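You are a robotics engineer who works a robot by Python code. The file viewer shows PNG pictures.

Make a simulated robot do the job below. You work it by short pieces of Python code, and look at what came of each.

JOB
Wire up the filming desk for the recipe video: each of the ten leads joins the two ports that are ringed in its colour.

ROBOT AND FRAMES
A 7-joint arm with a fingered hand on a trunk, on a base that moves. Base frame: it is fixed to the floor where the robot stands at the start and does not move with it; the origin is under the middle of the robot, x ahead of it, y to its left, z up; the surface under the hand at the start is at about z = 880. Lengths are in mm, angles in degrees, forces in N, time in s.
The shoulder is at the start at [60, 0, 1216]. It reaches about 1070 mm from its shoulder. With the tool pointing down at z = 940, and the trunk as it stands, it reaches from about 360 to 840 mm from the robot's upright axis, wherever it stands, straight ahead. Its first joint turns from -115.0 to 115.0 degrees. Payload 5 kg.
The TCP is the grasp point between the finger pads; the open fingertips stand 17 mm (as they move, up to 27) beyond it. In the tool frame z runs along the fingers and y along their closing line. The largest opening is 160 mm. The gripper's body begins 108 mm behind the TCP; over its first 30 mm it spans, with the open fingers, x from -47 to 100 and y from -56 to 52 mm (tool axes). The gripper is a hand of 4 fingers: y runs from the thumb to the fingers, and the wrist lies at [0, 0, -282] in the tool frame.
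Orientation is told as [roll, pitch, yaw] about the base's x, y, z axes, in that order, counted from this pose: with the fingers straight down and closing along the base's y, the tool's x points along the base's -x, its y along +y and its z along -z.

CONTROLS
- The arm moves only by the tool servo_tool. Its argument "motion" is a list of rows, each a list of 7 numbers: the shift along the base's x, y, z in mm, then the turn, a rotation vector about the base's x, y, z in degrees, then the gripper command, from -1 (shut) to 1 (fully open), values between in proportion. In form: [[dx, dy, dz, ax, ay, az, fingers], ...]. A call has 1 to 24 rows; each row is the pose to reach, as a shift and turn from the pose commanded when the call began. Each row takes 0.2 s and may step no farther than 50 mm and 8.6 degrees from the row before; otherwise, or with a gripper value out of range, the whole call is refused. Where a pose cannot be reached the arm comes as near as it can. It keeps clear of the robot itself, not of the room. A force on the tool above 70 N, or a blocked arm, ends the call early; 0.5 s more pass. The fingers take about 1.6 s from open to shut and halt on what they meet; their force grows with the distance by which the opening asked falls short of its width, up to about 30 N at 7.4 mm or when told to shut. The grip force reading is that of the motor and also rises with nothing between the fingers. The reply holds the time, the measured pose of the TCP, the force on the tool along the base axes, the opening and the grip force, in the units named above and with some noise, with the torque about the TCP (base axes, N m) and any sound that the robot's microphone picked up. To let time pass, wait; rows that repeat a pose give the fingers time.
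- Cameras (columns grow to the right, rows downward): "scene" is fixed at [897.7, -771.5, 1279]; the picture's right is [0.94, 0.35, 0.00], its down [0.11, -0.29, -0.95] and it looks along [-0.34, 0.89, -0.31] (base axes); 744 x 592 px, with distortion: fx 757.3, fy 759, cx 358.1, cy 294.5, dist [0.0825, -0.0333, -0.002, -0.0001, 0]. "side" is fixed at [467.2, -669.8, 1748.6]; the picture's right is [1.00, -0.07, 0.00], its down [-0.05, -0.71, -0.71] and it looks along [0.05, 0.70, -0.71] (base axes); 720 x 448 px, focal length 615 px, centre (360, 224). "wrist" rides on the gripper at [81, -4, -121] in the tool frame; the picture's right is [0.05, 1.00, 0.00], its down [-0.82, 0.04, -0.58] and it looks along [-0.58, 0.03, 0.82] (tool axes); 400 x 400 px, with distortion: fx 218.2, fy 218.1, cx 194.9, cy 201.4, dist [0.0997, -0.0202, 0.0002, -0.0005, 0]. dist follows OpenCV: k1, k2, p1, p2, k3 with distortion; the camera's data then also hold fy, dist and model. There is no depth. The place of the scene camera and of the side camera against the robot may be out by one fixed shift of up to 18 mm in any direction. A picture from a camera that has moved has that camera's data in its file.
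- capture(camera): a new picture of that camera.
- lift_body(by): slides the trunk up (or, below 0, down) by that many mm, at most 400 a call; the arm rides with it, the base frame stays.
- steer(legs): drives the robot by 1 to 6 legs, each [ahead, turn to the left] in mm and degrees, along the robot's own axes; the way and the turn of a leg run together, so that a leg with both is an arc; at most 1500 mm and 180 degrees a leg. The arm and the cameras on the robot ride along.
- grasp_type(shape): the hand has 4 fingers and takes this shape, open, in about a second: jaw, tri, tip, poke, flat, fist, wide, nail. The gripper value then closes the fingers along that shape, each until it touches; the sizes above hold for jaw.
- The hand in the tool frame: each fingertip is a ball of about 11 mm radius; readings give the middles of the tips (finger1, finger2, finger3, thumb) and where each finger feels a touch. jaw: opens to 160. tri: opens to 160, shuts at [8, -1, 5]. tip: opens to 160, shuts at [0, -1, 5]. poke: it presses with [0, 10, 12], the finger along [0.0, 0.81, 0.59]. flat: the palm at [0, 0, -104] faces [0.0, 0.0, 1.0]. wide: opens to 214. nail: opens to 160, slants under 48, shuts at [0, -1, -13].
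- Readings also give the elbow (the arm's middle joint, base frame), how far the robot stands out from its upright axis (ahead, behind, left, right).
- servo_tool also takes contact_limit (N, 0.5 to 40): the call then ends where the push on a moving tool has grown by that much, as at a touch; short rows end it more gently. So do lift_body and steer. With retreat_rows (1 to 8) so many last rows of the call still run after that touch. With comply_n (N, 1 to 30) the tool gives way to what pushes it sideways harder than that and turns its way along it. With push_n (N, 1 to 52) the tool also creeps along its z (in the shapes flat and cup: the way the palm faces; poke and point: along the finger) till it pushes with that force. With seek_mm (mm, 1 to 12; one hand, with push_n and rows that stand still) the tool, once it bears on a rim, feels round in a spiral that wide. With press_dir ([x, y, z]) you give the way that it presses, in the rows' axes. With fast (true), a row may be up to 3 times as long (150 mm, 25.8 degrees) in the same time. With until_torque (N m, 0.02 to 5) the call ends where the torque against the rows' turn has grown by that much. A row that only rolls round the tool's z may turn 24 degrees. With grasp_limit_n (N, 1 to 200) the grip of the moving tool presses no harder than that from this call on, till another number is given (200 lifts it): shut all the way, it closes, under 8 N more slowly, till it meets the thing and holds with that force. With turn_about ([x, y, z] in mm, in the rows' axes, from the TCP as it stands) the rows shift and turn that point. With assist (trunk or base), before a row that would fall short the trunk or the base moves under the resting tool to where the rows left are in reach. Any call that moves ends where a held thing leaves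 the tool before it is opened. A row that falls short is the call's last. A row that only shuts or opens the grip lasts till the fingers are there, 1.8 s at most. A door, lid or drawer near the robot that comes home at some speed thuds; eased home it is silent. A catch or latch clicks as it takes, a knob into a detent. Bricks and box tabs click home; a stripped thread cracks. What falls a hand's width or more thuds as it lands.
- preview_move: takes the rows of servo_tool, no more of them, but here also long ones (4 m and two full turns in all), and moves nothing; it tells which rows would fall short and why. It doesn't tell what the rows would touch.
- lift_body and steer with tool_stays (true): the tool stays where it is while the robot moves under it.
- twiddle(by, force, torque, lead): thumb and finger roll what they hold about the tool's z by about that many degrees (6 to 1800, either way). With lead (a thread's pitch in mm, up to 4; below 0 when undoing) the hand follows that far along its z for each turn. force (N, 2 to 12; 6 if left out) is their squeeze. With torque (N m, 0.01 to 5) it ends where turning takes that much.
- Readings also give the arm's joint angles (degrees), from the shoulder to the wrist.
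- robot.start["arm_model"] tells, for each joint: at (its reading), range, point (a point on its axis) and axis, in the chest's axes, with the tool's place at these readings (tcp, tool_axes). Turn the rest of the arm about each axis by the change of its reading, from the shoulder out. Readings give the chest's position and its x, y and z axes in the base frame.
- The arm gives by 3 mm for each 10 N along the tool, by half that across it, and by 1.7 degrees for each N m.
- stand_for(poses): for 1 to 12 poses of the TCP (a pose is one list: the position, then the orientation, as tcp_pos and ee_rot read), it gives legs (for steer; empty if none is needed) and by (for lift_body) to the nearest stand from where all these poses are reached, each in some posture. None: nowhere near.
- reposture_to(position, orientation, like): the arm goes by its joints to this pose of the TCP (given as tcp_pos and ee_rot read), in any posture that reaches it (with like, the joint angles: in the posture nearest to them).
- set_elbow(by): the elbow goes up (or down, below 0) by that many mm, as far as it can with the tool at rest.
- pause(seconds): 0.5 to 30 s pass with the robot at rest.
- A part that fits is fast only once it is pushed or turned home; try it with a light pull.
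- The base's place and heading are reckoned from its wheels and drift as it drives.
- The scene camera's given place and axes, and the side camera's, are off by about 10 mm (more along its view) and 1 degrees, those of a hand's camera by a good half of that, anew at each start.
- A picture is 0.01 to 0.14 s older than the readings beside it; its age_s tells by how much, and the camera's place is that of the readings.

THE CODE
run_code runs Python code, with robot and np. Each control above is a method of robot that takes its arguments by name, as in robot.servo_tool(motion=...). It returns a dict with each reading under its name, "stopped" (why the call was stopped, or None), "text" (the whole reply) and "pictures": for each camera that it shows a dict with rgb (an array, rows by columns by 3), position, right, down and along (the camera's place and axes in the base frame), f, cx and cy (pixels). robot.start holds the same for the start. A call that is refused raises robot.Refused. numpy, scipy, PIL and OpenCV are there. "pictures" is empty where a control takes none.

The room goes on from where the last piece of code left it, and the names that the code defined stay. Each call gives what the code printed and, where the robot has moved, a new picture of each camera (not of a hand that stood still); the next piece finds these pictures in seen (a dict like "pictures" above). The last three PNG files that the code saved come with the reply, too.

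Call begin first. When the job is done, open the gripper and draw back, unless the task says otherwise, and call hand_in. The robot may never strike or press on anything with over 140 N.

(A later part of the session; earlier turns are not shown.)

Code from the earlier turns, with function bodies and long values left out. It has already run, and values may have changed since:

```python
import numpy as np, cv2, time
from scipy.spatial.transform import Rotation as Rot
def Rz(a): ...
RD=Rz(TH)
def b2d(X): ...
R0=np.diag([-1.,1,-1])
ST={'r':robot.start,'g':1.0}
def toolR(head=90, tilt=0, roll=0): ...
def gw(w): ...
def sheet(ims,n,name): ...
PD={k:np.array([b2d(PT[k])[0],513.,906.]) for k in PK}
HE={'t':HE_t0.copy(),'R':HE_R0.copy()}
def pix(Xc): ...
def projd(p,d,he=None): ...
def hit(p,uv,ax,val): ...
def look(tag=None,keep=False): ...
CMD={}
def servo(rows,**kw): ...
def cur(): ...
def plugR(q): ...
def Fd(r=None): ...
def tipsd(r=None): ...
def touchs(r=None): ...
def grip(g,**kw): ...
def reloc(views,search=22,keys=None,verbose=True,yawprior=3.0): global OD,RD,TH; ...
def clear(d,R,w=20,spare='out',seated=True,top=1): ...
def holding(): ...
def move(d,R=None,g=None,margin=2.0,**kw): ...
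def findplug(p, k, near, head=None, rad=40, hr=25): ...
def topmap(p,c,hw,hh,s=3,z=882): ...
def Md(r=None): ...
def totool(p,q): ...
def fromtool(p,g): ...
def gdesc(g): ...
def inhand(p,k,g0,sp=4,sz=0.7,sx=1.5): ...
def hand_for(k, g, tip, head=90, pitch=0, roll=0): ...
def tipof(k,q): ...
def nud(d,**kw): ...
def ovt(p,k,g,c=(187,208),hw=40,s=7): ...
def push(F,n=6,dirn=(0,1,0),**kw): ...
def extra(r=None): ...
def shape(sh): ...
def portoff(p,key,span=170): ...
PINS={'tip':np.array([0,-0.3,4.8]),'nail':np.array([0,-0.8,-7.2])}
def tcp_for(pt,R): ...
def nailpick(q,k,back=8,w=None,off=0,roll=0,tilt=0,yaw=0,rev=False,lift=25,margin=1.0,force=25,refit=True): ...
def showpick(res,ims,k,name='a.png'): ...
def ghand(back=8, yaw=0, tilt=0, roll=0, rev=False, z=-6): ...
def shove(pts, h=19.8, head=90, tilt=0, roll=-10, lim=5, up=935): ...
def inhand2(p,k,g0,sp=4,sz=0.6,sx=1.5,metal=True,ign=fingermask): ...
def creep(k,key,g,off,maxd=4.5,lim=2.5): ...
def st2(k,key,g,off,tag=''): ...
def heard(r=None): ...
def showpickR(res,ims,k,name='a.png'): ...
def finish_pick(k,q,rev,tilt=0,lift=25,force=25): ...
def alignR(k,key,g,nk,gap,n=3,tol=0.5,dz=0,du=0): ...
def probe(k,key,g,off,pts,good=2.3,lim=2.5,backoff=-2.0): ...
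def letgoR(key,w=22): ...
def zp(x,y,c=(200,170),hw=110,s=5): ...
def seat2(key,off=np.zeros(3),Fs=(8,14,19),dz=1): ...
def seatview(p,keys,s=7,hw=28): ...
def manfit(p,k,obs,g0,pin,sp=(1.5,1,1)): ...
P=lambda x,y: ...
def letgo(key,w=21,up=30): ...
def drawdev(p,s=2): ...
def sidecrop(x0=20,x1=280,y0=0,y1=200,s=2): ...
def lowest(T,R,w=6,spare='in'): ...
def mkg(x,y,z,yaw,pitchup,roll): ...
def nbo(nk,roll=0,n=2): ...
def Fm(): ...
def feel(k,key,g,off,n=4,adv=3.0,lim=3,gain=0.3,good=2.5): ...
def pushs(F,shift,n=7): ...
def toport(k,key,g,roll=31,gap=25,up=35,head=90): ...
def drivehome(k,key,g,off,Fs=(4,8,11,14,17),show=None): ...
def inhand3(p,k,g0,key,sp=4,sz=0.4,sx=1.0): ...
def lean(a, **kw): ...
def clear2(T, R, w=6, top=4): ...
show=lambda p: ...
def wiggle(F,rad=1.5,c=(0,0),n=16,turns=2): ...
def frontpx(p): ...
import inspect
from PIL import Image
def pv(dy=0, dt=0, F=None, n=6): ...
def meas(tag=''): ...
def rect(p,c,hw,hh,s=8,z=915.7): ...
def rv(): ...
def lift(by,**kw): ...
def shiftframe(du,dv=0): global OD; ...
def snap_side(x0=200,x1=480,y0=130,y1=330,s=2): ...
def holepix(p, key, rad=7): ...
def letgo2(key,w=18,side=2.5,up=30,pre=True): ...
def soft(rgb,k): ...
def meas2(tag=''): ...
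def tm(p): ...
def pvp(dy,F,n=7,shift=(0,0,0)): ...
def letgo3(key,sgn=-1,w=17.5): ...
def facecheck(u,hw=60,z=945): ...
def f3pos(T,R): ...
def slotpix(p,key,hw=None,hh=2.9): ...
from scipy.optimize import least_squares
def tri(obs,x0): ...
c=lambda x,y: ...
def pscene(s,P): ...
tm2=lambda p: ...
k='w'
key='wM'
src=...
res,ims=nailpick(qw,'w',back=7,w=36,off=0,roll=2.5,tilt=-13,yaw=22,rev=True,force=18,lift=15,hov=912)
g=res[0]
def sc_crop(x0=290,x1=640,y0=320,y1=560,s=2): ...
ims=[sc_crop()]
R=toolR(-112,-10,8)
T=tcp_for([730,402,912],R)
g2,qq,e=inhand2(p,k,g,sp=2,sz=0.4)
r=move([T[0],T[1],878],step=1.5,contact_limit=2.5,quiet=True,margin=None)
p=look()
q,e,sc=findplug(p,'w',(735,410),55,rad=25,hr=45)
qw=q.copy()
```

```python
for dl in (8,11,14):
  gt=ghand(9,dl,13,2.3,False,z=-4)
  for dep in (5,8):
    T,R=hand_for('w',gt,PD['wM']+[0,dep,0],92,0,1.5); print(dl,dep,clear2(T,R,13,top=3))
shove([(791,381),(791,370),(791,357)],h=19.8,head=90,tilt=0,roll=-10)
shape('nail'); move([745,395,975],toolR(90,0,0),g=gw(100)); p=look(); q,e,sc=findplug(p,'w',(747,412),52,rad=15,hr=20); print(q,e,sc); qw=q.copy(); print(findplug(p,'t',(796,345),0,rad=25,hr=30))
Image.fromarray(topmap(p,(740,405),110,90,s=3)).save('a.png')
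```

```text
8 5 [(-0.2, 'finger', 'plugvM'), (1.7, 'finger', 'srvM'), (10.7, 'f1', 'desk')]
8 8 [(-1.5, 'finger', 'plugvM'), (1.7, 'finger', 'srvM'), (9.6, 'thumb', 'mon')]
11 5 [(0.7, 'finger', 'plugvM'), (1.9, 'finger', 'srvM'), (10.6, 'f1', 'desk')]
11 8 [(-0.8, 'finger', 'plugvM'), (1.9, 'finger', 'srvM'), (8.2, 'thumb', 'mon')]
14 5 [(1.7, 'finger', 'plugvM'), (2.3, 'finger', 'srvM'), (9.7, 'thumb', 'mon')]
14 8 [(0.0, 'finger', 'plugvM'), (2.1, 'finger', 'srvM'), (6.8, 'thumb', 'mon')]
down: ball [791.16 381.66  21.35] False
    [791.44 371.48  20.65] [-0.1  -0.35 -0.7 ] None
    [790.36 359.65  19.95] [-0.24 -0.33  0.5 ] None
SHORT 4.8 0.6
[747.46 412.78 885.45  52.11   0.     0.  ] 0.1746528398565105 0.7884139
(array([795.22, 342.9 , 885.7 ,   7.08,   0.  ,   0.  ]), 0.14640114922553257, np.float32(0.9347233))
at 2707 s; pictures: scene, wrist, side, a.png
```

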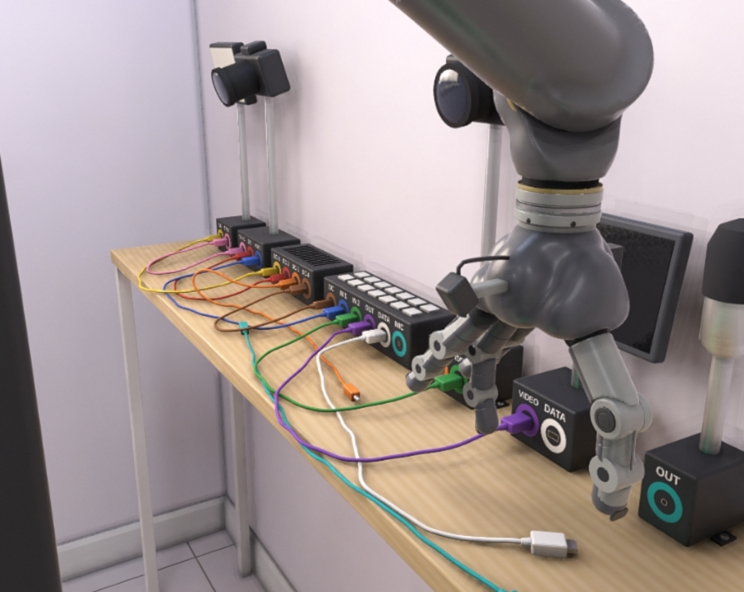

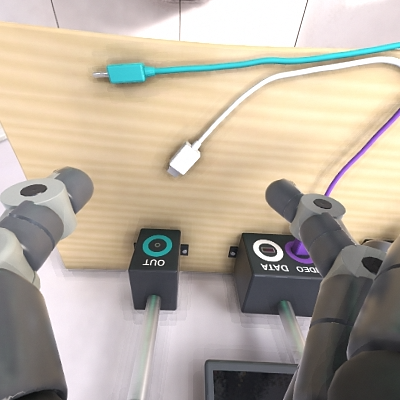

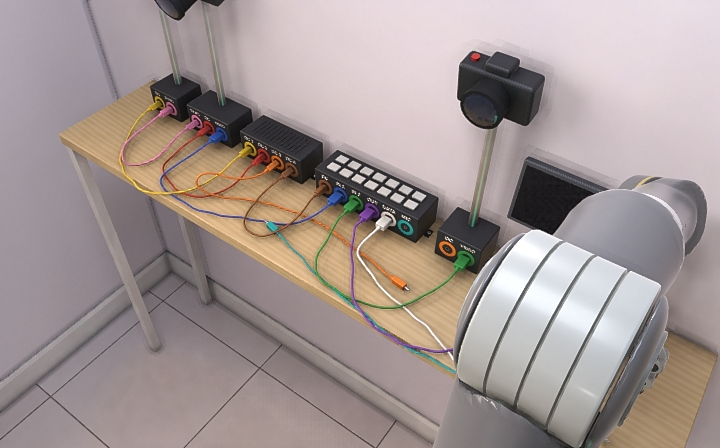

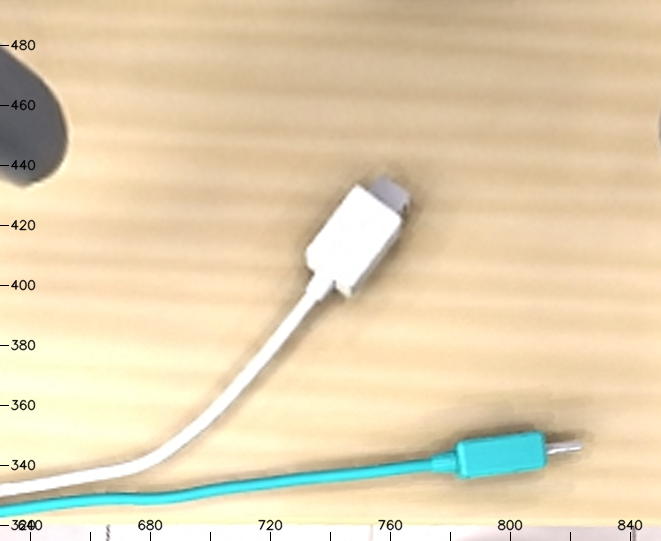

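```python
grip(gw(33),grasp_limit_n=200)
res,ims=nailpick(qw,'w',back=9,w=33,off=0,roll=3.5,tilt=13,yaw=16,rev=False,force=20,lift=25)
showpick(res,ims,'w'); print(ST['r']['finger_force'])
if res:
  for hd in (90,93,95):
    for dep in (5,8):
      T,R=hand_for('w',res[1],PD['wM']+[0,dep,0],hd,0,1.5); print(hd,dep,clear2(T,R,13,top=3))
```

```text
refit [-0.68  0.23] 0.8 0.18
down [740.77 406.39 880.2 ] F [-0.44 -0.1   3.3 ] tips [15.76 12.96 29.48 11.71] [None, None, None, -26.3]
shut 16.4 20.3 [None, [2.0, 7.0, -9.9], None, [-1.6, -13.8, -8.5]]
on desk: centre(tool) [-8.74 -4.35 -3.9 ] yaw -10.8 pitchup -12.0 roll -5.7 0.20
lifted : centre(tool) [-8.4  -4.04 -3.63] yaw -9.4 pitchup -13.2 roll -1.9 0.16 w 13.8 [None, [0.9, 7.6, -11.7], None, [-1.1, -11.6, -10.3]]
8.6
90 5 [(-4.0, 'finger', 'plugvM'), (-2.2, 'finger', 'srvM'), (4.7, 'f1', 'desk')]
90 8 [(-5.8, 'finger', 'plugvM'), (-2.2, 'finger', 'srvM'), (4.7, 'f1', 'desk')]
93 5 [(-2.0, 'finger', 'plugvM'), (-1.7, 'finger', 'srvM'), (4.7, 'f1', 'desk')]
93 8 [(-3.9, 'finger', 'plugvM'), (-1.7, 'finger', 'srvM'), (4.7, 'f1', 'desk')]
95 5 [(-1.0, 'finger', 'srvM'), (-0.6, 'finger', 'plugvM'), (4.7, 'f1', 'desk')]
95 8 [(-2.5, 'finger', 'plugvM'), (-1.1, 'finger', 'srvM'), (4.7, 'f1', 'desk')]
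at 2721 s; pictures: scene, wrist, side, a.png
```

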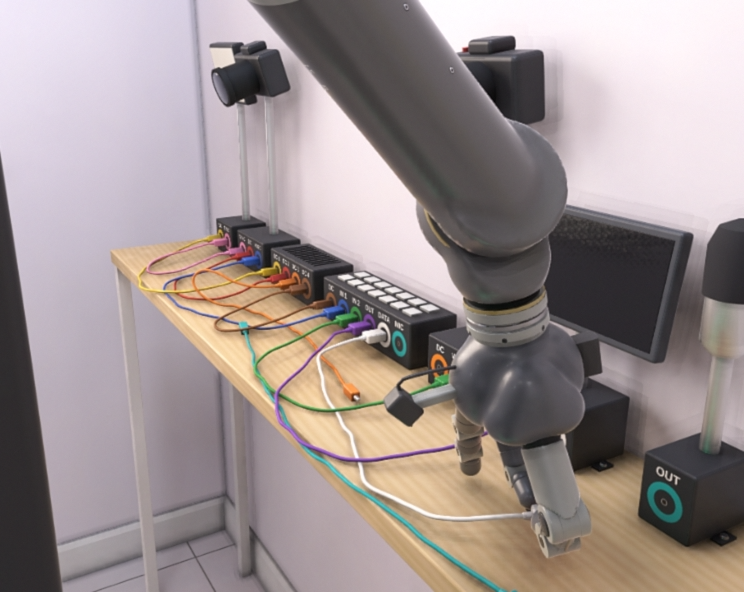

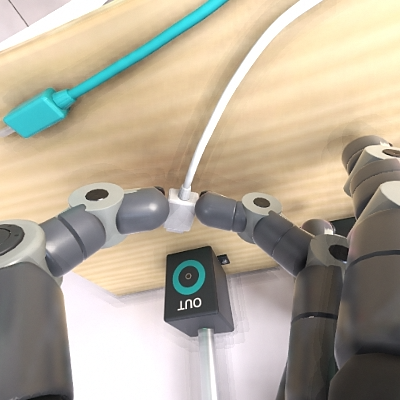

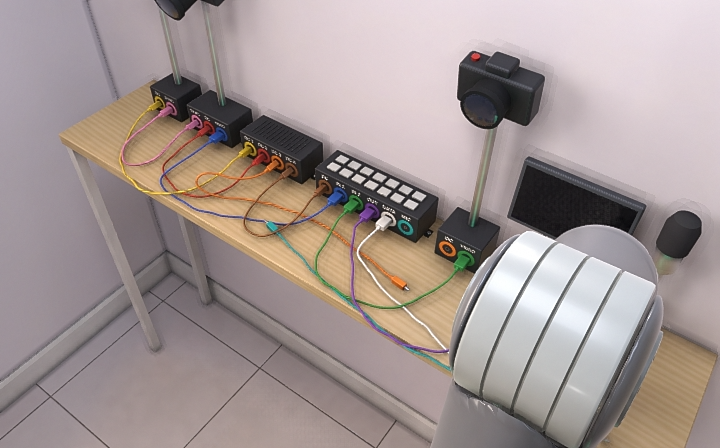

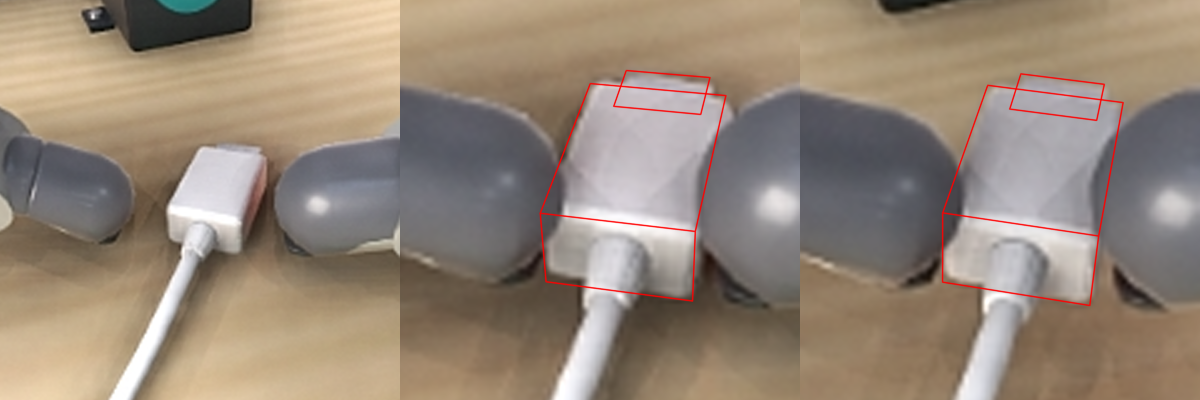

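```python
g=res[1]; nud([0,0,8]); move([665,420,922],toolR(100,13,3),step=10,astep=5)
p=look(); g,qq,e=inhand(p,k,g,sp=1.5,sz=0.3); print(gdesc(g),e,ST['r']['finger_force'])
T,R=hand_for(k,g,PD[key]+[0,-30,4],94,0,2.5); move(T,R,step=6,astep=4,contact_limit=3); p=look(); print(slotpix(p,key),portoff(p,key))
T,R=hand_for(k,g,PD[key]+[-1,-15,0.5],94,0,2.5); print(clear2(T,R,13)); r=move(T,R,step=3,contact_limit=2.5,margin=None); print(r['stopped'],Fd(),touchs())
p=look(); o,s_=slotpix(p,key); print(o,s_,tipof(k,fromtool(p,g))-PD[key])
sheet([ovt(p,k,g,c=(185,222),hw=40,s=7),cv2.resize(np.ascontiguousarray(p['rgb'][140:290,170:320][::-1,::-1]),(560,560),interpolation=cv2.INTER_CUBIC)],2,'a.png')
```

```text
centre(tool) [-8.97 -3.51 -3.73] yaw -7.9 pitchup -13.4 roll -0.9 0.27071231409443997 8.5
(array([-0.5,  0. ,  0.5]), np.float32(36.75917)) [-0.36  0.77  0.  ]
[(5.4, 'f1', 'desk'), (11.9, 'finger', 'srvM'), (16.7, 'finger', 'plugvM'), (31.2, 'thumb', 'mon')]
None [-0.19 -0.55 -0.6 ] [None, [0.7, 7.8, -11.0], None, [-1.4, -12.5, -9.9]]
[-0.4  0.   0.2] 35.302544 [ -2.62 -13.02   1.44]
at 2728 s; pictures: scene, wrist, side, a.png
```

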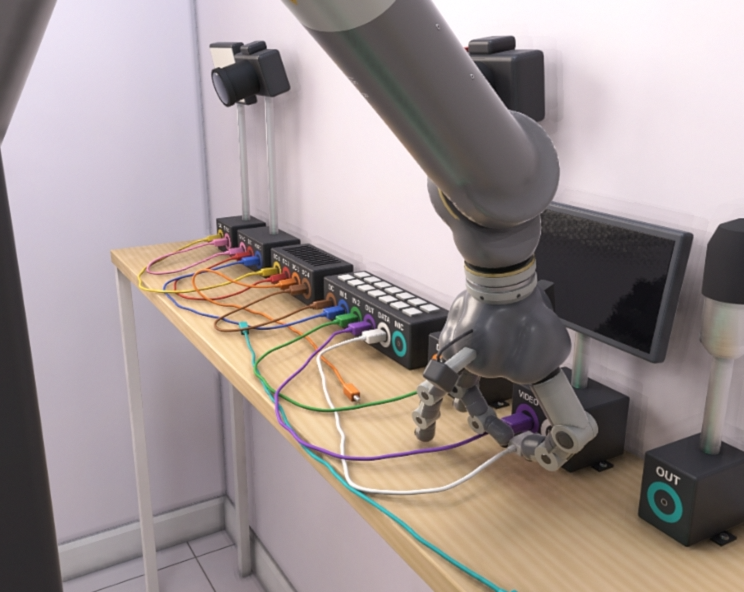

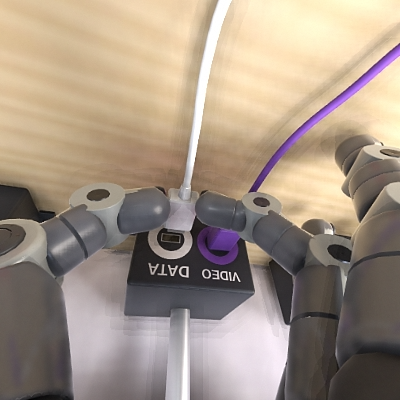

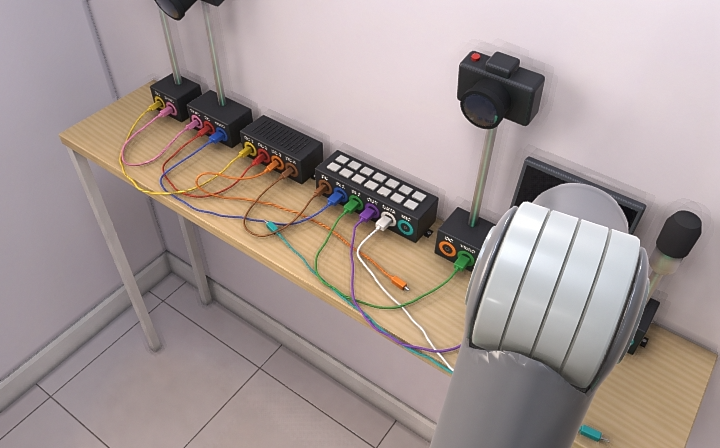

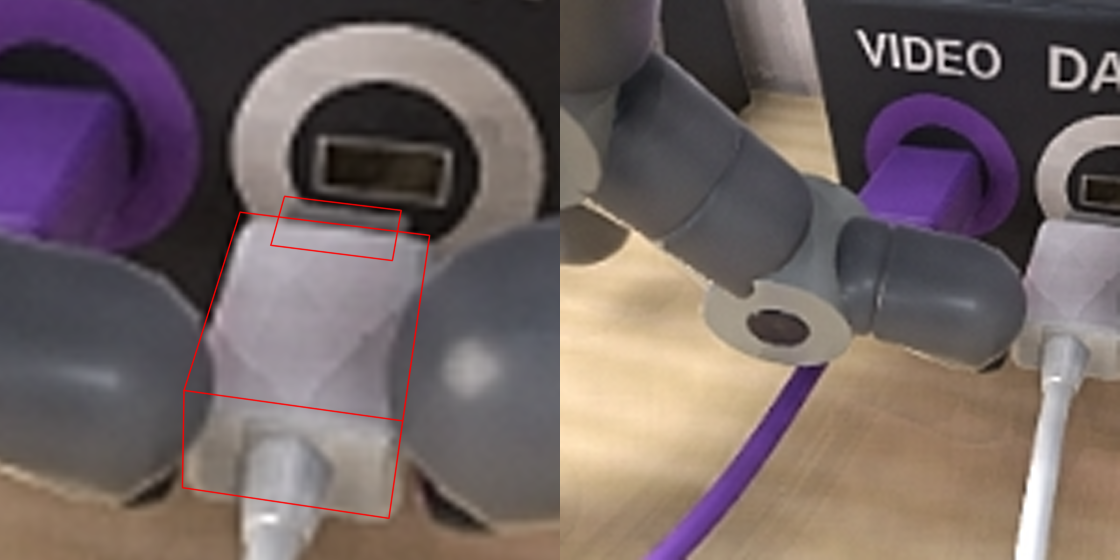

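```python
def fitpts(pts,k,g0,c=(185,222),hw=40,s=7,sp=1.5,sz=0.4):
    # pts: [(plug-frame xyz,(x,y) in the zoomed picture)]
    P=np.array([a for a,_ in pts],float); uv=np.array([[c[0]+hw-b[0]/s,c[1]+hw-b[1]/s] for _,b in pts])
    e0=Rot.from_matrix(R0@g0[1]).as_euler('xyz',degrees=True); x0=np.r_[g0[0],e0[2],-e0[1],e0[0]]
    def f(x):
        gg=mkg(*x); return np.r_[((pix((P@gg[1].T+gg[0]-HE['t'])@HE['R'])-uv)/0.6).ravel(),(x[2]-x0[2])/sz,(x[4]-x0[4])/sp,(x[5]-x0[5])/3]
    r=least_squares(f,x0); return mkg(*r.x),np.abs(r.fun).max()
L,W,H=13.8,9.2,5.65
g,e=fitpts([((L,W,H),(240,217)),((L,-W,H),(428,235)),((-L,W,H),(196,408)),((-L,-W,H),(402,427)),((-L,W,-H),(190,500)),((-L,-W,-H),(392,520)),((L+9,6,2.25),(288,204)),((L+9,-6,2.25),(410,216))],k,g); print(gdesc(g),e)
ims=[ovt(p,k,g,c=(185,222),hw=40,s=7)]; off=np.array([-0.4,0.3,0])
T,R=hand_for(k,g,PD[key]+off+[0,-6,0.3],94,0,2.2); r=move(T,R,step=2,astep=2,contact_limit=2.5,margin=None); print(r['stopped'],Fd(),Md(),touchs())
p=look(); o,s_=slotpix(p,key); print(o,s_,tipof(k,fromtool(p,g))-PD[key]); ims.append(ovt(p,k,g,c=(185,222),hw=40,s=7)); sheet(ims,2,'a.png')
```

```text
centre(tool) [-8.29 -4.   -3.53] yaw -7.8 pitchup -12.8 roll -2.9 2.19879440852381
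None [0.27 0.61 0.1 ] [-0.01 -0.03  0.03] [None, [0.9, 9.0, -10.9], None, [-1.7, -11.1, -10.5]]
[-0.4  0.  -0.2] 17.228168 [-1.45 -5.23  1.3 ]
at 2729 s; pictures: scene, wrist, side, a.png
```

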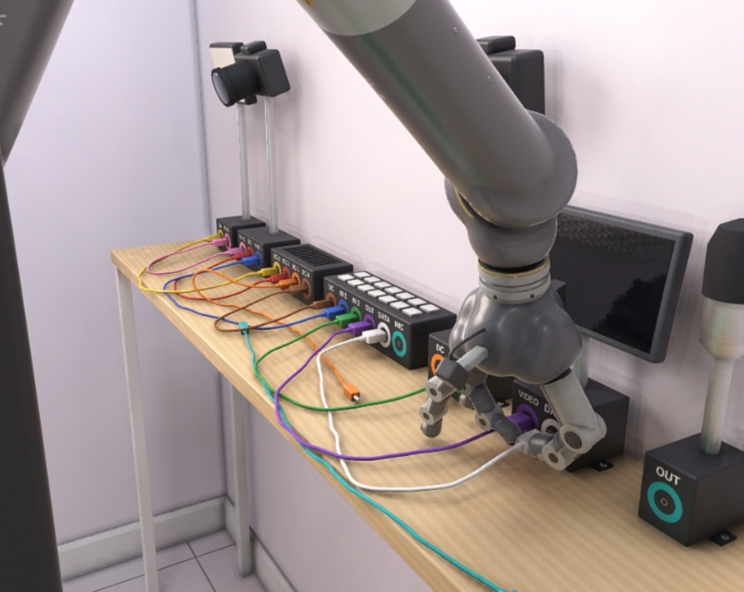

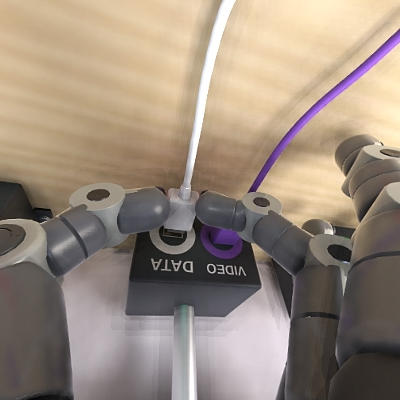

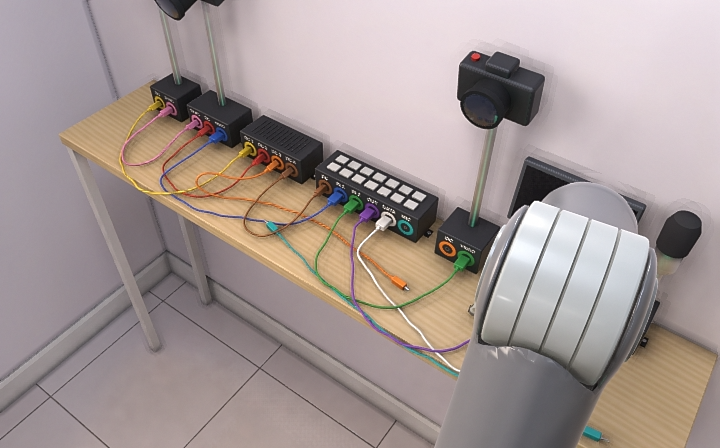

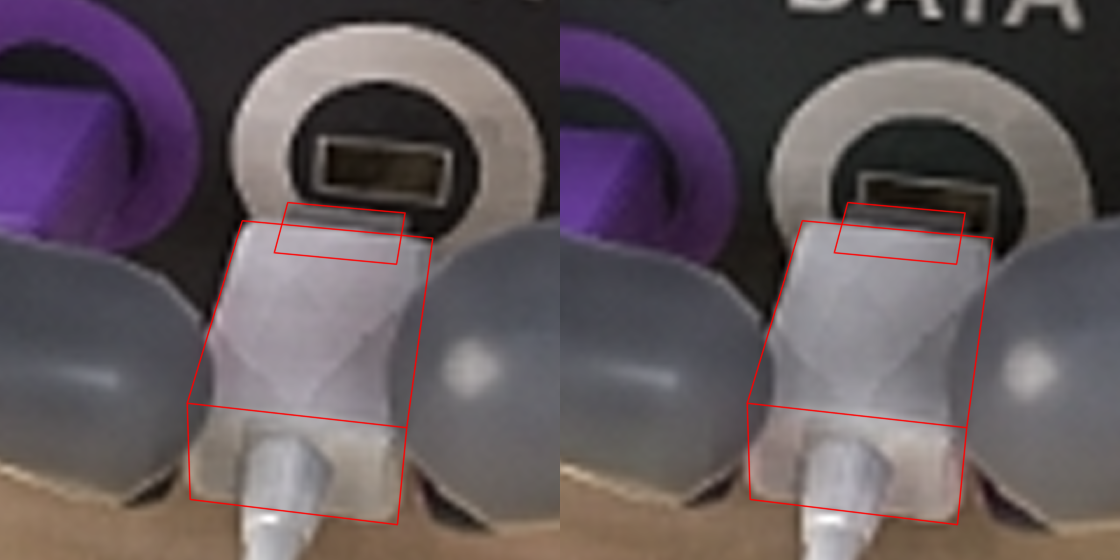

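```python
off=np.array([-0.4,0,-0.1])
t=probe(k,key,g,off,[(0.1,0.2),(0.1,1.5),(0.1,-1.1)],good=1.3,lim=2.5); print(t,touchs())
p=look(); Image.fromarray(np.array(ovt(p,k,g,c=(185,222),hw=40,s=7))).save('a.png')
```

```text
creep -> [ 1.03  0.28 -0.78] stopped F [-1.13 -0.68  0.5 ] M [ 0.03  0.03 -0.01] [1, 3] 11.9
  creep -> [0.63 2.69 1.92] stopped F [ 0.73 -1.34  0.1 ] M [-0.01 -0.01  0.01] [1, 3] 14.3
[0.63 2.69 1.92] [None, [2.8, 6.8, -10.2], None, [-0.8, -11.2, -9.2]]
at 2737 s; pictures: scene, wrist, side, a.png
```

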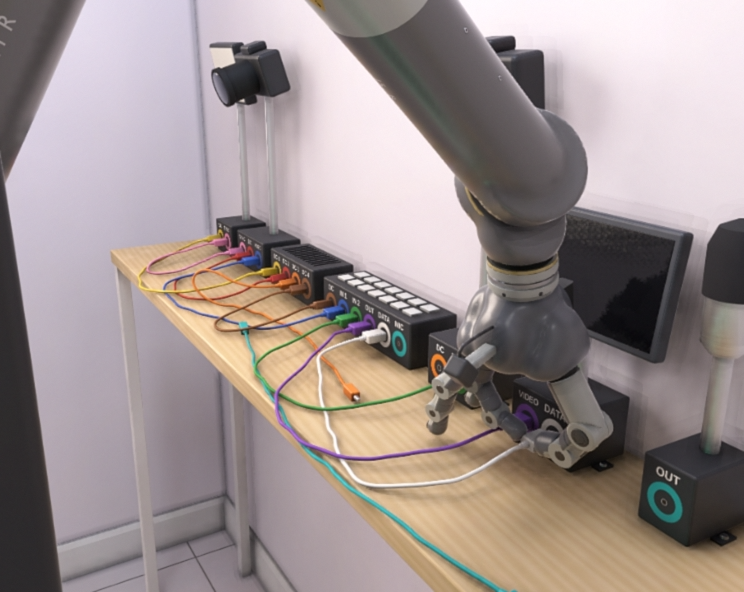

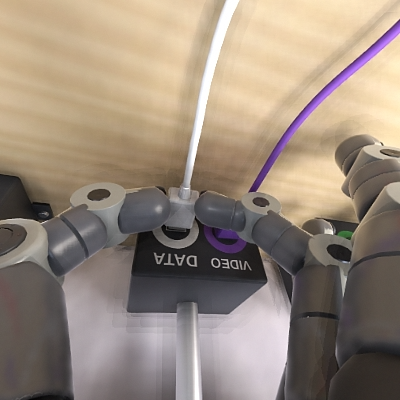

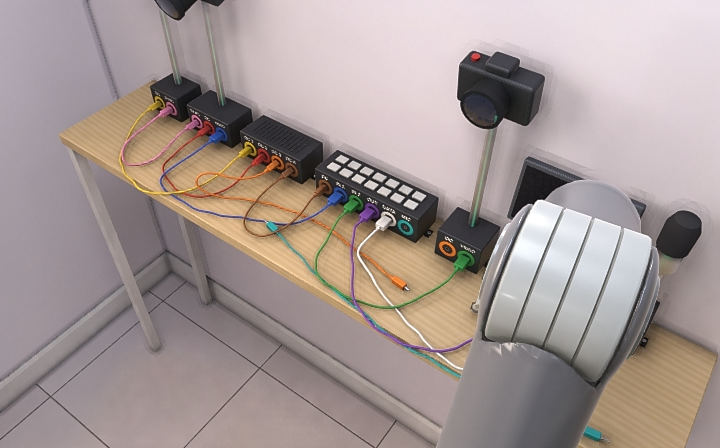

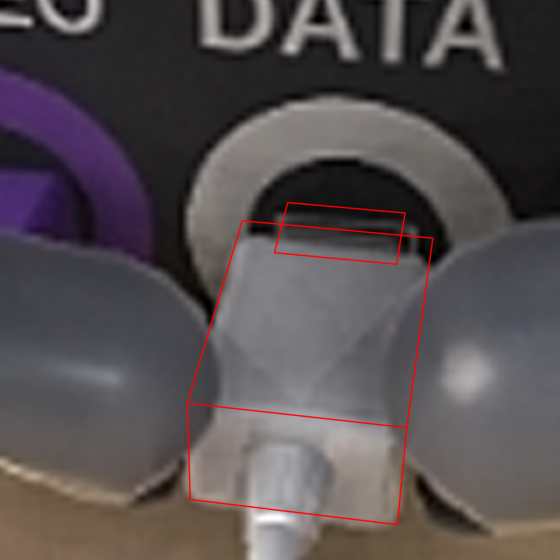

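```python
def pvr(droll=0,dy=0,F=3,n=7,shift=(0,0,0)):
    c=cur(); pt=c+RD.T@CMD['R']@PINS['nail']; rows=[]
    for i in range(n):
        a=min(1,(i+1)/3); Ra=Rz(dy*a)@Rot.from_rotvec(np.radians(droll*a)*np.array([0,1.,0])).as_matrix(); s=pt+Ra@(c-pt)-c+np.array(shift)*a
        rows.append(list(RD@s)+list(Rot.from_matrix(RD@Ra@RD.T).as_rotvec(degrees=True))+[ST['g']])
    return servo(rows,push_n=F,press_dir=[float(v) for v in RD@np.array([0,1.,0])])
sh=lambda p: ovt(p,k,g,c=(185,218),hw=36,s=5)
pvr(droll=1.5,F=3,shift=(0,0,-1.3)); st2(k,key,g,off,'low'); ims=[sh(look())]; print(touchs(),(RD.T@CMD['R'])[:,1])
hh,im=drivehome(k,key,g,off,Fs=(5,8),show=sh); ims+=im; sheet(ims,3,'a.png'); print(touchs(),clear2(cur(),CMD['R'],13))
```

```text
low tip [0.37 1.78 1.31] F [ 0.81 -2.84  0.5 ] M [ 0.04 -0.   -0.03] [1, 3] w 10.9 19.2 []
[None, [1.8, 6.5, -8.4], None, [-1.8, -11.9, -7.9]] [-0.98 -0.2   0.08]
  5 tip [0.42 2.23 1.35] F [ 1.93 -5.29  0.9 ] M [ 0.05  0.03 -0.05] [1, 3] w 10.9 20.4 []
  8 tip [0.29 3.46 2.59] F [ 0.55 -7.22  1.7 ] M [ 0.02 -0.01 -0.05] [1, 3] w 10.9 19.9 []
[None, [1.4, 6.7, -8.9], None, [-2.5, -12.7, -7.8]] [(0.5, 'finger', 'plugvM'), (2.3, 'finger', 'srvM'), (12.4, 'f1', 'desk'), (12.7, 'thumb', 'mon')]
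at 2742 s; pictures: scene, wrist, side, a.png
```

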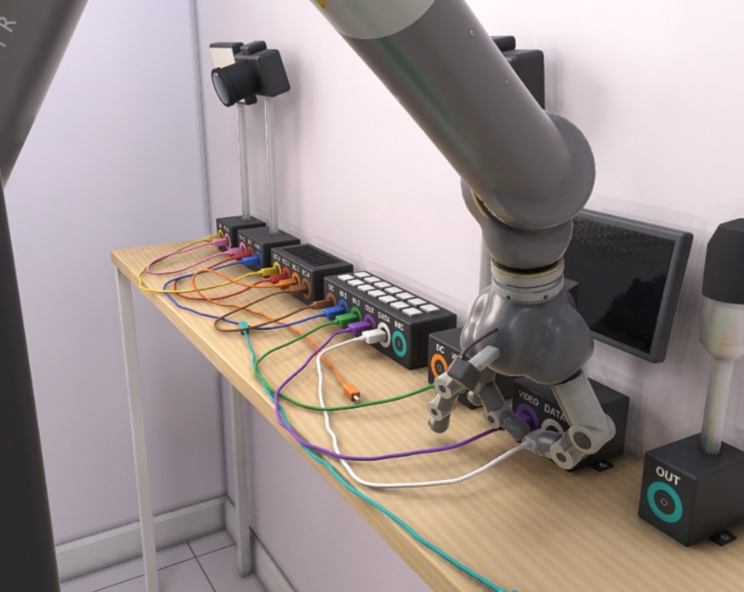

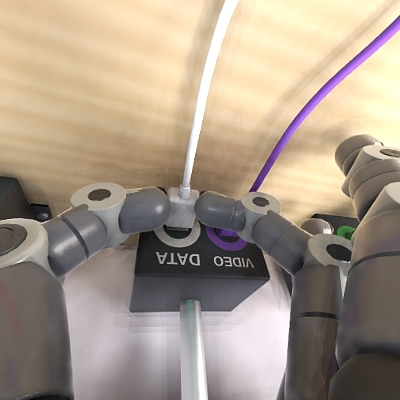

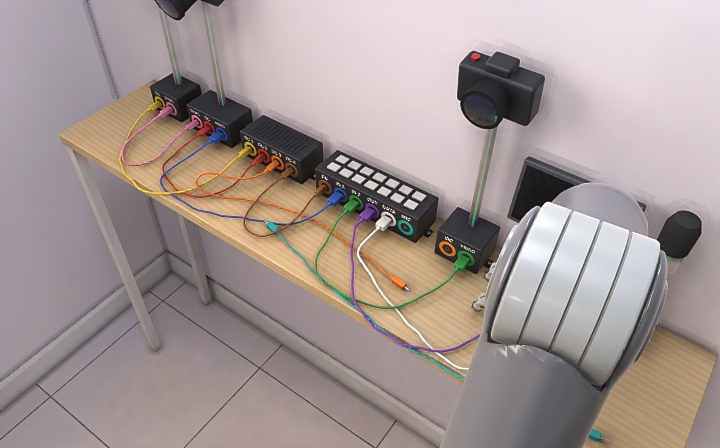

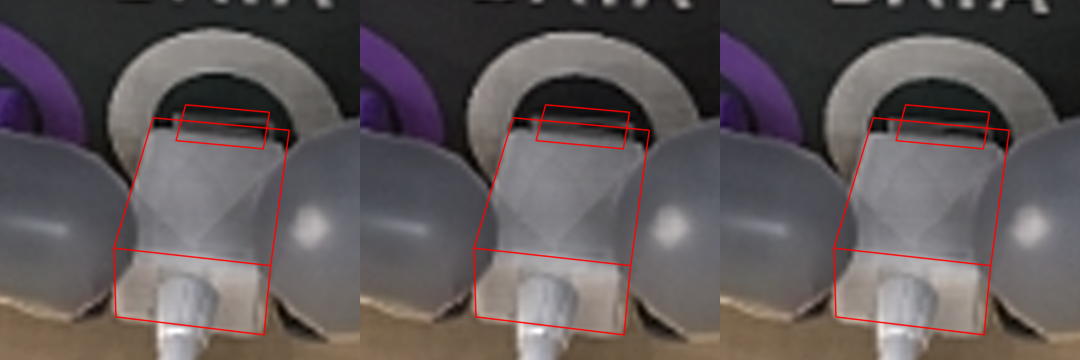

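```python
ims=[]
for F in (11,14):
    r=pushs(F,[-0.4,0,0],n=7); hh=heard(r); st2(k,key,g,off,str(F)); ims.append(sh(look())); print(touchs())
    if hh or not holding() or Md()[2]>0.2: break
sheet(ims,3,'a.png'); print(clear2(cur(),CMD['R'],11))
```

```text
11 tip [0.32 3.86 2.02] F [ 1.45 -9.08  0.6 ] M [ 0.09  0.01 -0.08] [1, 3] w 10.9 20.4 []
[None, [2.0, 6.6, -8.8], None, [-3.0, -12.1, -7.8]]
  14 tip [1.95 5.91 2.79] F [  4.42 -14.67   2.7 ] M [ 0.15 -0.01 -0.1 ] [1, 3] w 11.0 19.6 []
[None, [1.4, 9.6, -10.4], None, [-2.4, -12.2, -7.7]]
[(1.7, 'finger', 'plugvM'), (4.5, 'finger', 'srvM'), (10.9, 'thumb', 'mon'), (13.5, 'f1', 'desk')]
at 2745 s; pictures: scene, wrist, side, a.png
```

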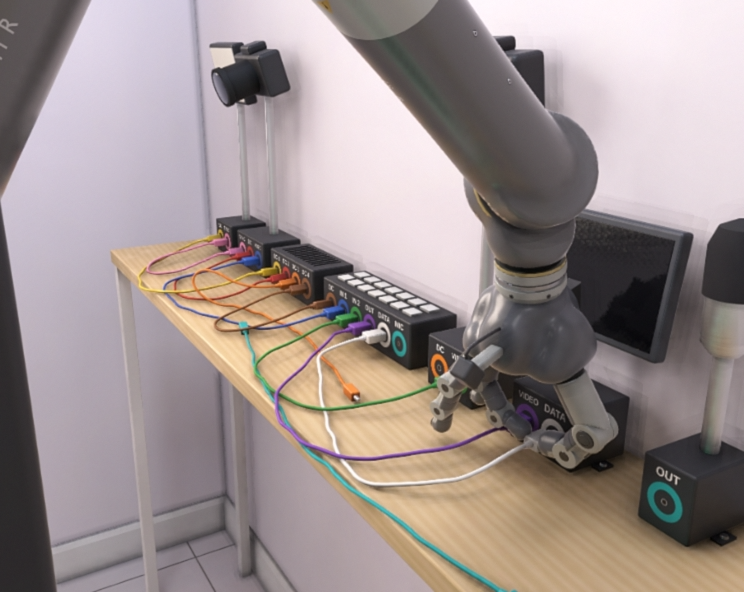

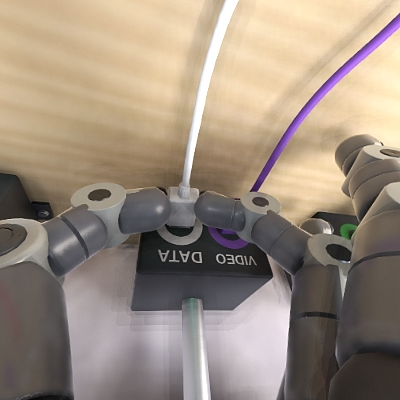

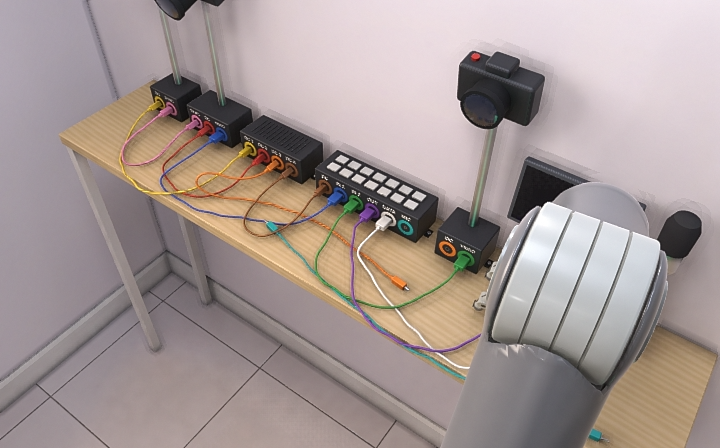

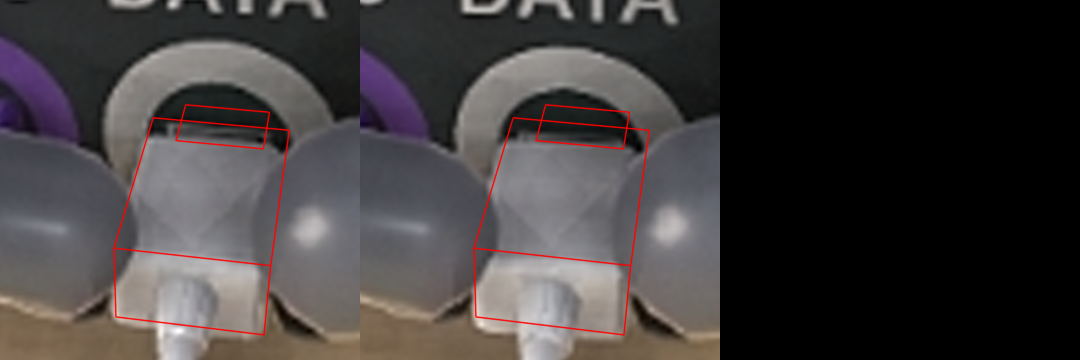

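```python
push(3,n=6); st2(k,key,g,off,'eased'); print(touchs())
p=look(); 
def zoomraw(p,c,hw,s):
    M=np.array([[-s,0,s*(c[0]+hw)],[0,-s,s*(c[1]+hw)]],float); return cv2.warpAffine(np.ascontiguousarray(p['rgb']),M,(2*hw*s,2*hw*s),flags=cv2.INTER_CUBIC)
im=zoomraw(p,(182,212),35,12); im=np.clip((im.astype(float)-30)*1.5,0,255).astype(np.uint8); Image.fromarray(im).save('a.png')
s=robot.capture(camera='scene')['pictures']['scene']; Image.fromarray(cv2.resize(np.ascontiguousarray(s['rgb'][390:480,480:600]),None,fx=8,fy=8,interpolation=cv2.INTER_CUBIC)).save('b.png')
```

```text
eased tip [1.81 4.93 2.51] F [ 2.89 -3.32  1.5 ] M [ 0.08 -0.05 -0.07] [1, 3] w 11.0 20.5 []
[None, [1.0, 7.1, -9.7], None, [-2.9, -12.1, -8.0]]
at 2746 s; pictures: scene, wrist, side, a.png, b.png
```

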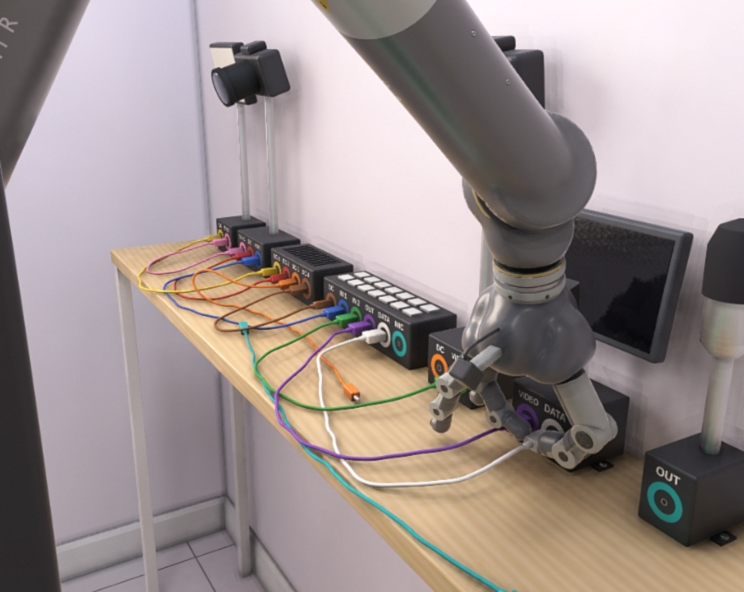

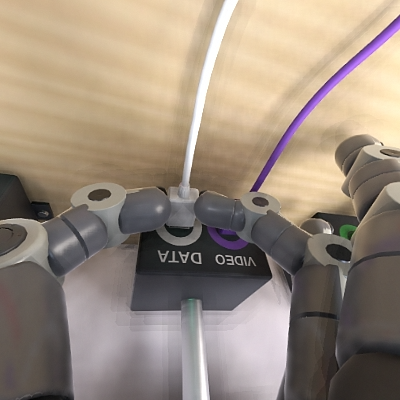

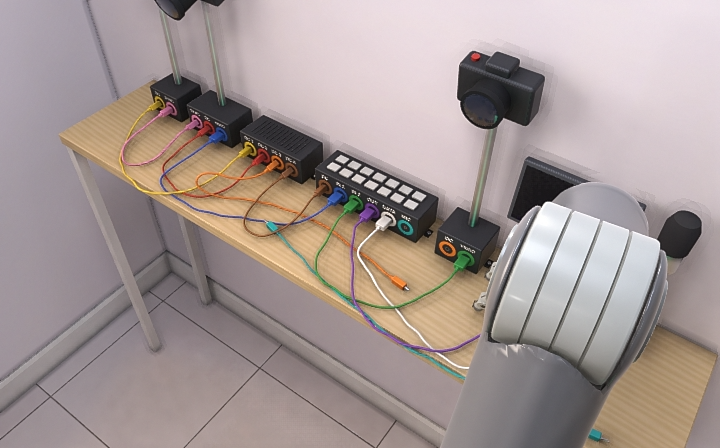

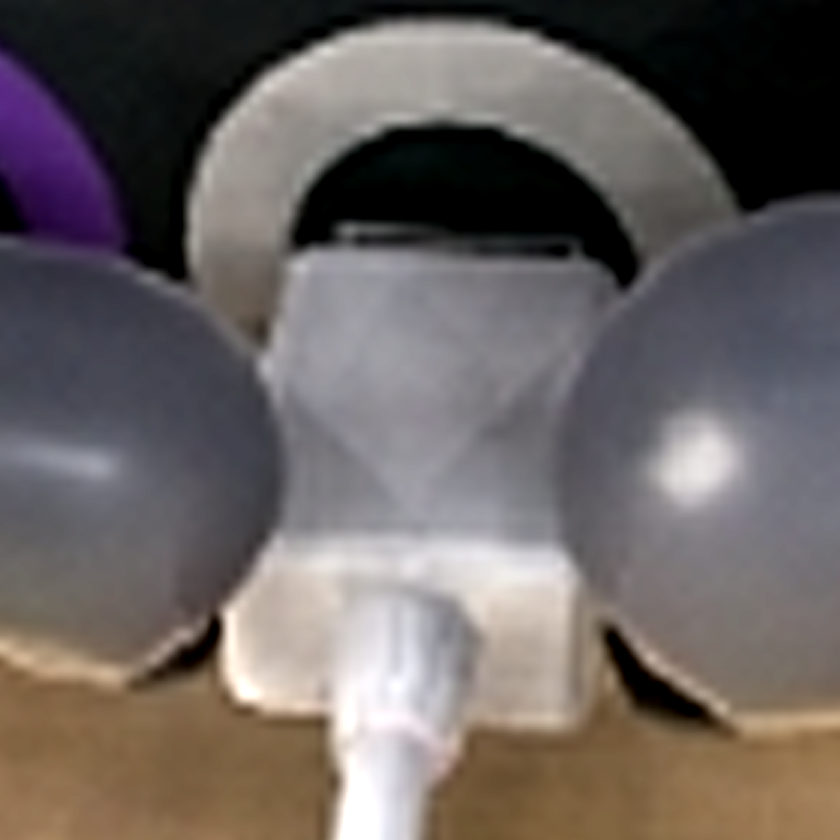

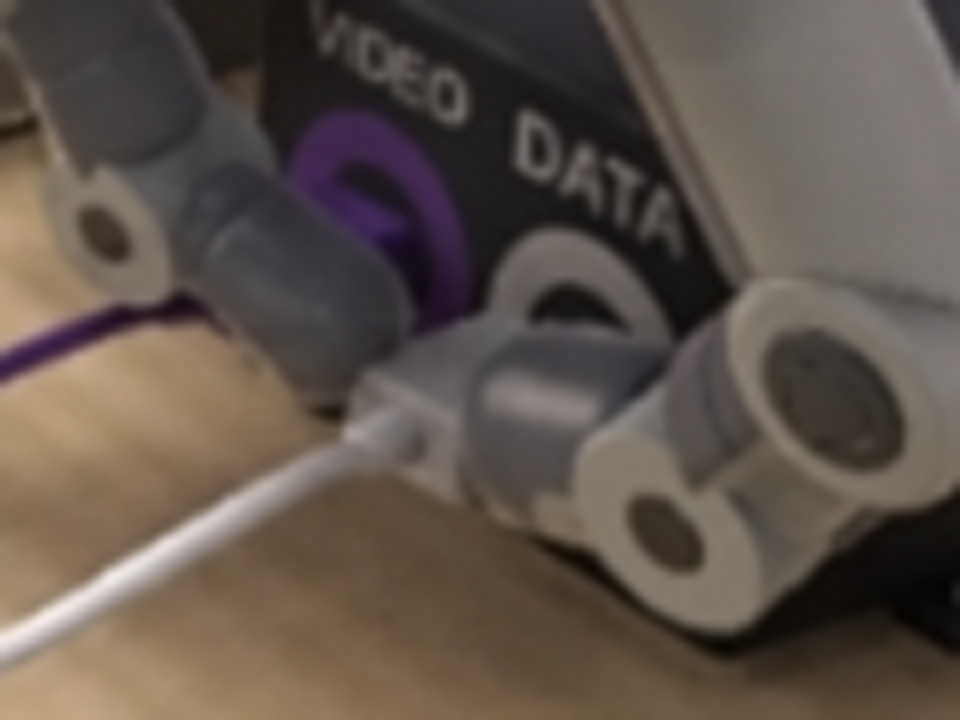

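```python
c_,hw_,s_=(182,212),35,12
UV=lambda x,y: np.array([c_[0]+hw_-x/s_,c_[1]+hw_-y/s_])
a=hit(p,UV(460,238),1,513); print('slot top frame centre',a-PD[key]); pc=a-[0,0,2.9]
pts=[((L,W,H),(283,250)),((L,-W,H),(625,264)),((-L,W,-H),(220,708)),((-L,-W,-H),(602,734)),((-L,0,H),(412,538)),((-L-8,0,0),(392,748))]
def f(q):
    R=plugR(q); P=np.array([a for a,_ in pts],float)@R.T+q[:3]; t=(513-q[1])/R[1,0]; x=q[:3]+R[:,0]*t-pc
    return np.r_[((projd(p,P)-np.array([UV(*b) for _,b in pts]))/0.5).ravel(),x[0]/0.3,x[2]/0.3]
r=least_squares(f,fromtool(p,g)); q=r.x; print(q.round(1),'depth',tipof(k,q)[1]-513,r.fun.round(1)); print(gdesc(totool(p,q)))
cov=np.linalg.inv(r.jac.T@r.jac); print(np.sqrt(np.diag(cov)).round(1)); print(tipsd(),cur())
```

```text
slot top frame centre [0.29 0.   3.39]
[647.8 491.6 912.6  97.2  -5.8   2. ] depth 1.148153946268394 [-1.   0.   0.8  0.  -0.8 -1.   1.1 -0.7  0.2 -0.3 -0.4  1.4 -0.   0.4]
centre(tool) [-5.02 -3.34 -4.79] yaw -4.8 pitchup -19.1 roll -3.6
[0.2 0.7 0.5 0.4 0.9 1. ]
[[556.86 441.24 903.66]
 [632.36 482.04 920.12]
 [547.62 499.14 917.34]
 [667.31 488.41 918.95]] [645.36 487.77 907.6 ]
at 2746 s; pictures: none, as the robot has not moved
```

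```python
g=totool(p,q)
nud([2,-22,2],step=3); print(Fd(),holding()); nud([12,-20,10],step=6)
for back in (9,11,13):
  for dl in (10,14,18):
    row=[]
    for rl in (0,3,6):
        gt=ghand(back,dl,13,rl,False,z=-6); gt=(gt[0]+[0,-1.5,0],gt[1]); T,R=hand_for('w',gt,PD['wM']+[0,5,0],91,0,1.5); cc=clear2(T,R,11,top=6); row.append([c[0] for c in cc if c[1]=='finger'][:2]+[c[0] for c in cc if c[1]=='thumb'][:1])
    print(back,dl,row)
R=toolR(72,12,8); T=tcp_for([728,408,912],R); move([700,425,922],toolR(90,12,6),step=8); move(T,R,step=6,astep=4)
r=move([T[0],T[1],878],step=1.5,contact_limit=2.5,quiet=True,margin=None); print(b2d(r['tcp_pos']),Fd(),touchs(),fromtool(look(),g))
grip(gw(31),grasp_limit_n=200); nud([0,-3,32],step=8); print(extra())
move([735,395,975],toolR(90,0,0),g=gw(100)); p=look(); q,e,sc=findplug(p,'w',(733,415),62,rad=25,hr=45); print(q,e,sc); qw=q.copy()
Image.fromarray(topmap(p,(720,410),110,90,s=3)).save('a.png')
```

```text
[-0.67  0.49  1.  ] True
9 10 [[-2.5, -1.9, 11.8], [-1.7, -0.1, 11.7], [-0.7, 1.8, 11.7]]
9 14 [[-1.5, -0.9, 9.7], [-0.2, 0.3, 9.7], [0.6, 2.1, 9.8]]
9 18 [[-0.5, 0.8, 7.5], [1.2, 1.3, 7.5], [2.0, 2.8, 7.6]]
11 10 [[-1.8, -0.9, 13.7], [-0.3, 0.0, 13.7], [0.6, 1.8, 13.7]]
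11 14 [[-0.9, 0.7, 11.5], [0.8, 1.3, 11.6], [2.0, 2.5, 11.6]]
11 18 [[0.5, 2.5, 9.3], [2.0, 2.9, 9.3], [3.5, 3.5, 9.4]]
13 10 [[-1.2, 0.8, 15.6], [0.5, 1.3, 15.7], [2.0, 2.2, 15.7]]
13 14 [[0.1, 2.5, 13.4], [1.6, 2.9, 13.5], [3.2, 3.6, 13.5]]
13 18 [[1.7, 4.2, 11.2], [3.0, 4.6, 11.2], [4.5, 5.1, 11.2]]
[723.43 410.16 885.4 ] [-0.27 -0.61  1.  ] [[31.8, 93.8, 12.8], [1.8, 7.3, -8.7], None, [-1.2, -12.7, -10.5]] [728.84 413.52 890.95  68.9   -7.52   5.7 ]
[]
[734.75 419.23 885.45  55.93   0.     0.  ] 0.1686310604033457 0.78142655
at 2760 s; pictures: scene, wrist, side, a.png
```

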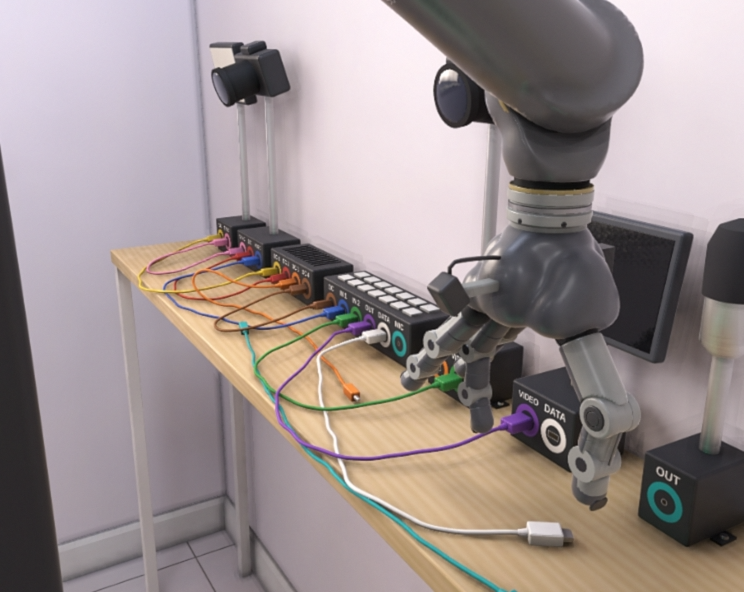

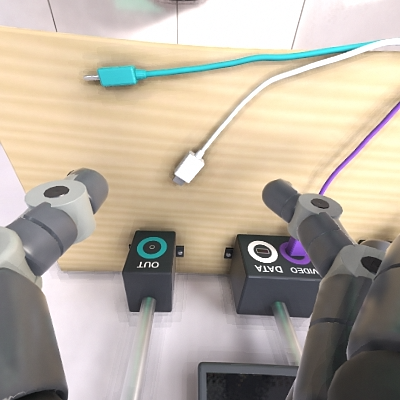

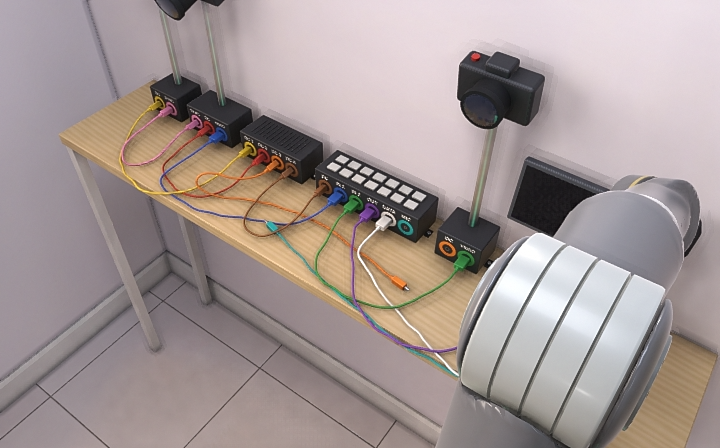

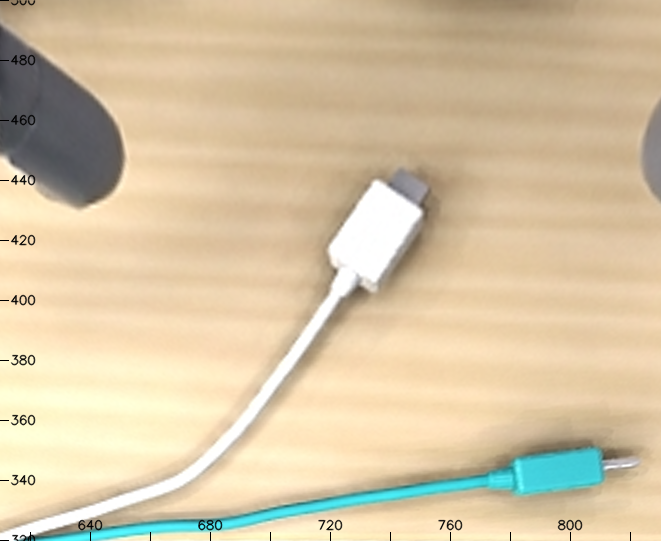

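```python
grip(gw(34),grasp_limit_n=200)
res,ims=nailpick(qw,'w',back=11.5,w=34,off=0,roll=4,tilt=11,yaw=18,rev=False,force=14,lift=25)
showpick(res,ims,'w'); print(ST['r']['finger_force'])
if res:
  for hd in (90,92):
    for dep in (5,8):
      T,R=hand_for('w',res[1],PD['wM']+[0,dep,0],hd,0,1.5); print(hd,dep,clear2(T,R,13,top=3))
  p=look(); im=zoomraw(p,(182,212),35,12); Image.fromarray(im).save('b.png')
```

```text
refit [ 0.04 -0.84] 0.6 0.18
down [727.9  412.46 881.7 ] F [ 0.95 -0.51  2.3 ] tips [19.7  16.34 31.71 14.21] [None, None, 136.0, -30.7]
too high
0.1
at 2771 s; pictures: scene, wrist, side, a.png
```

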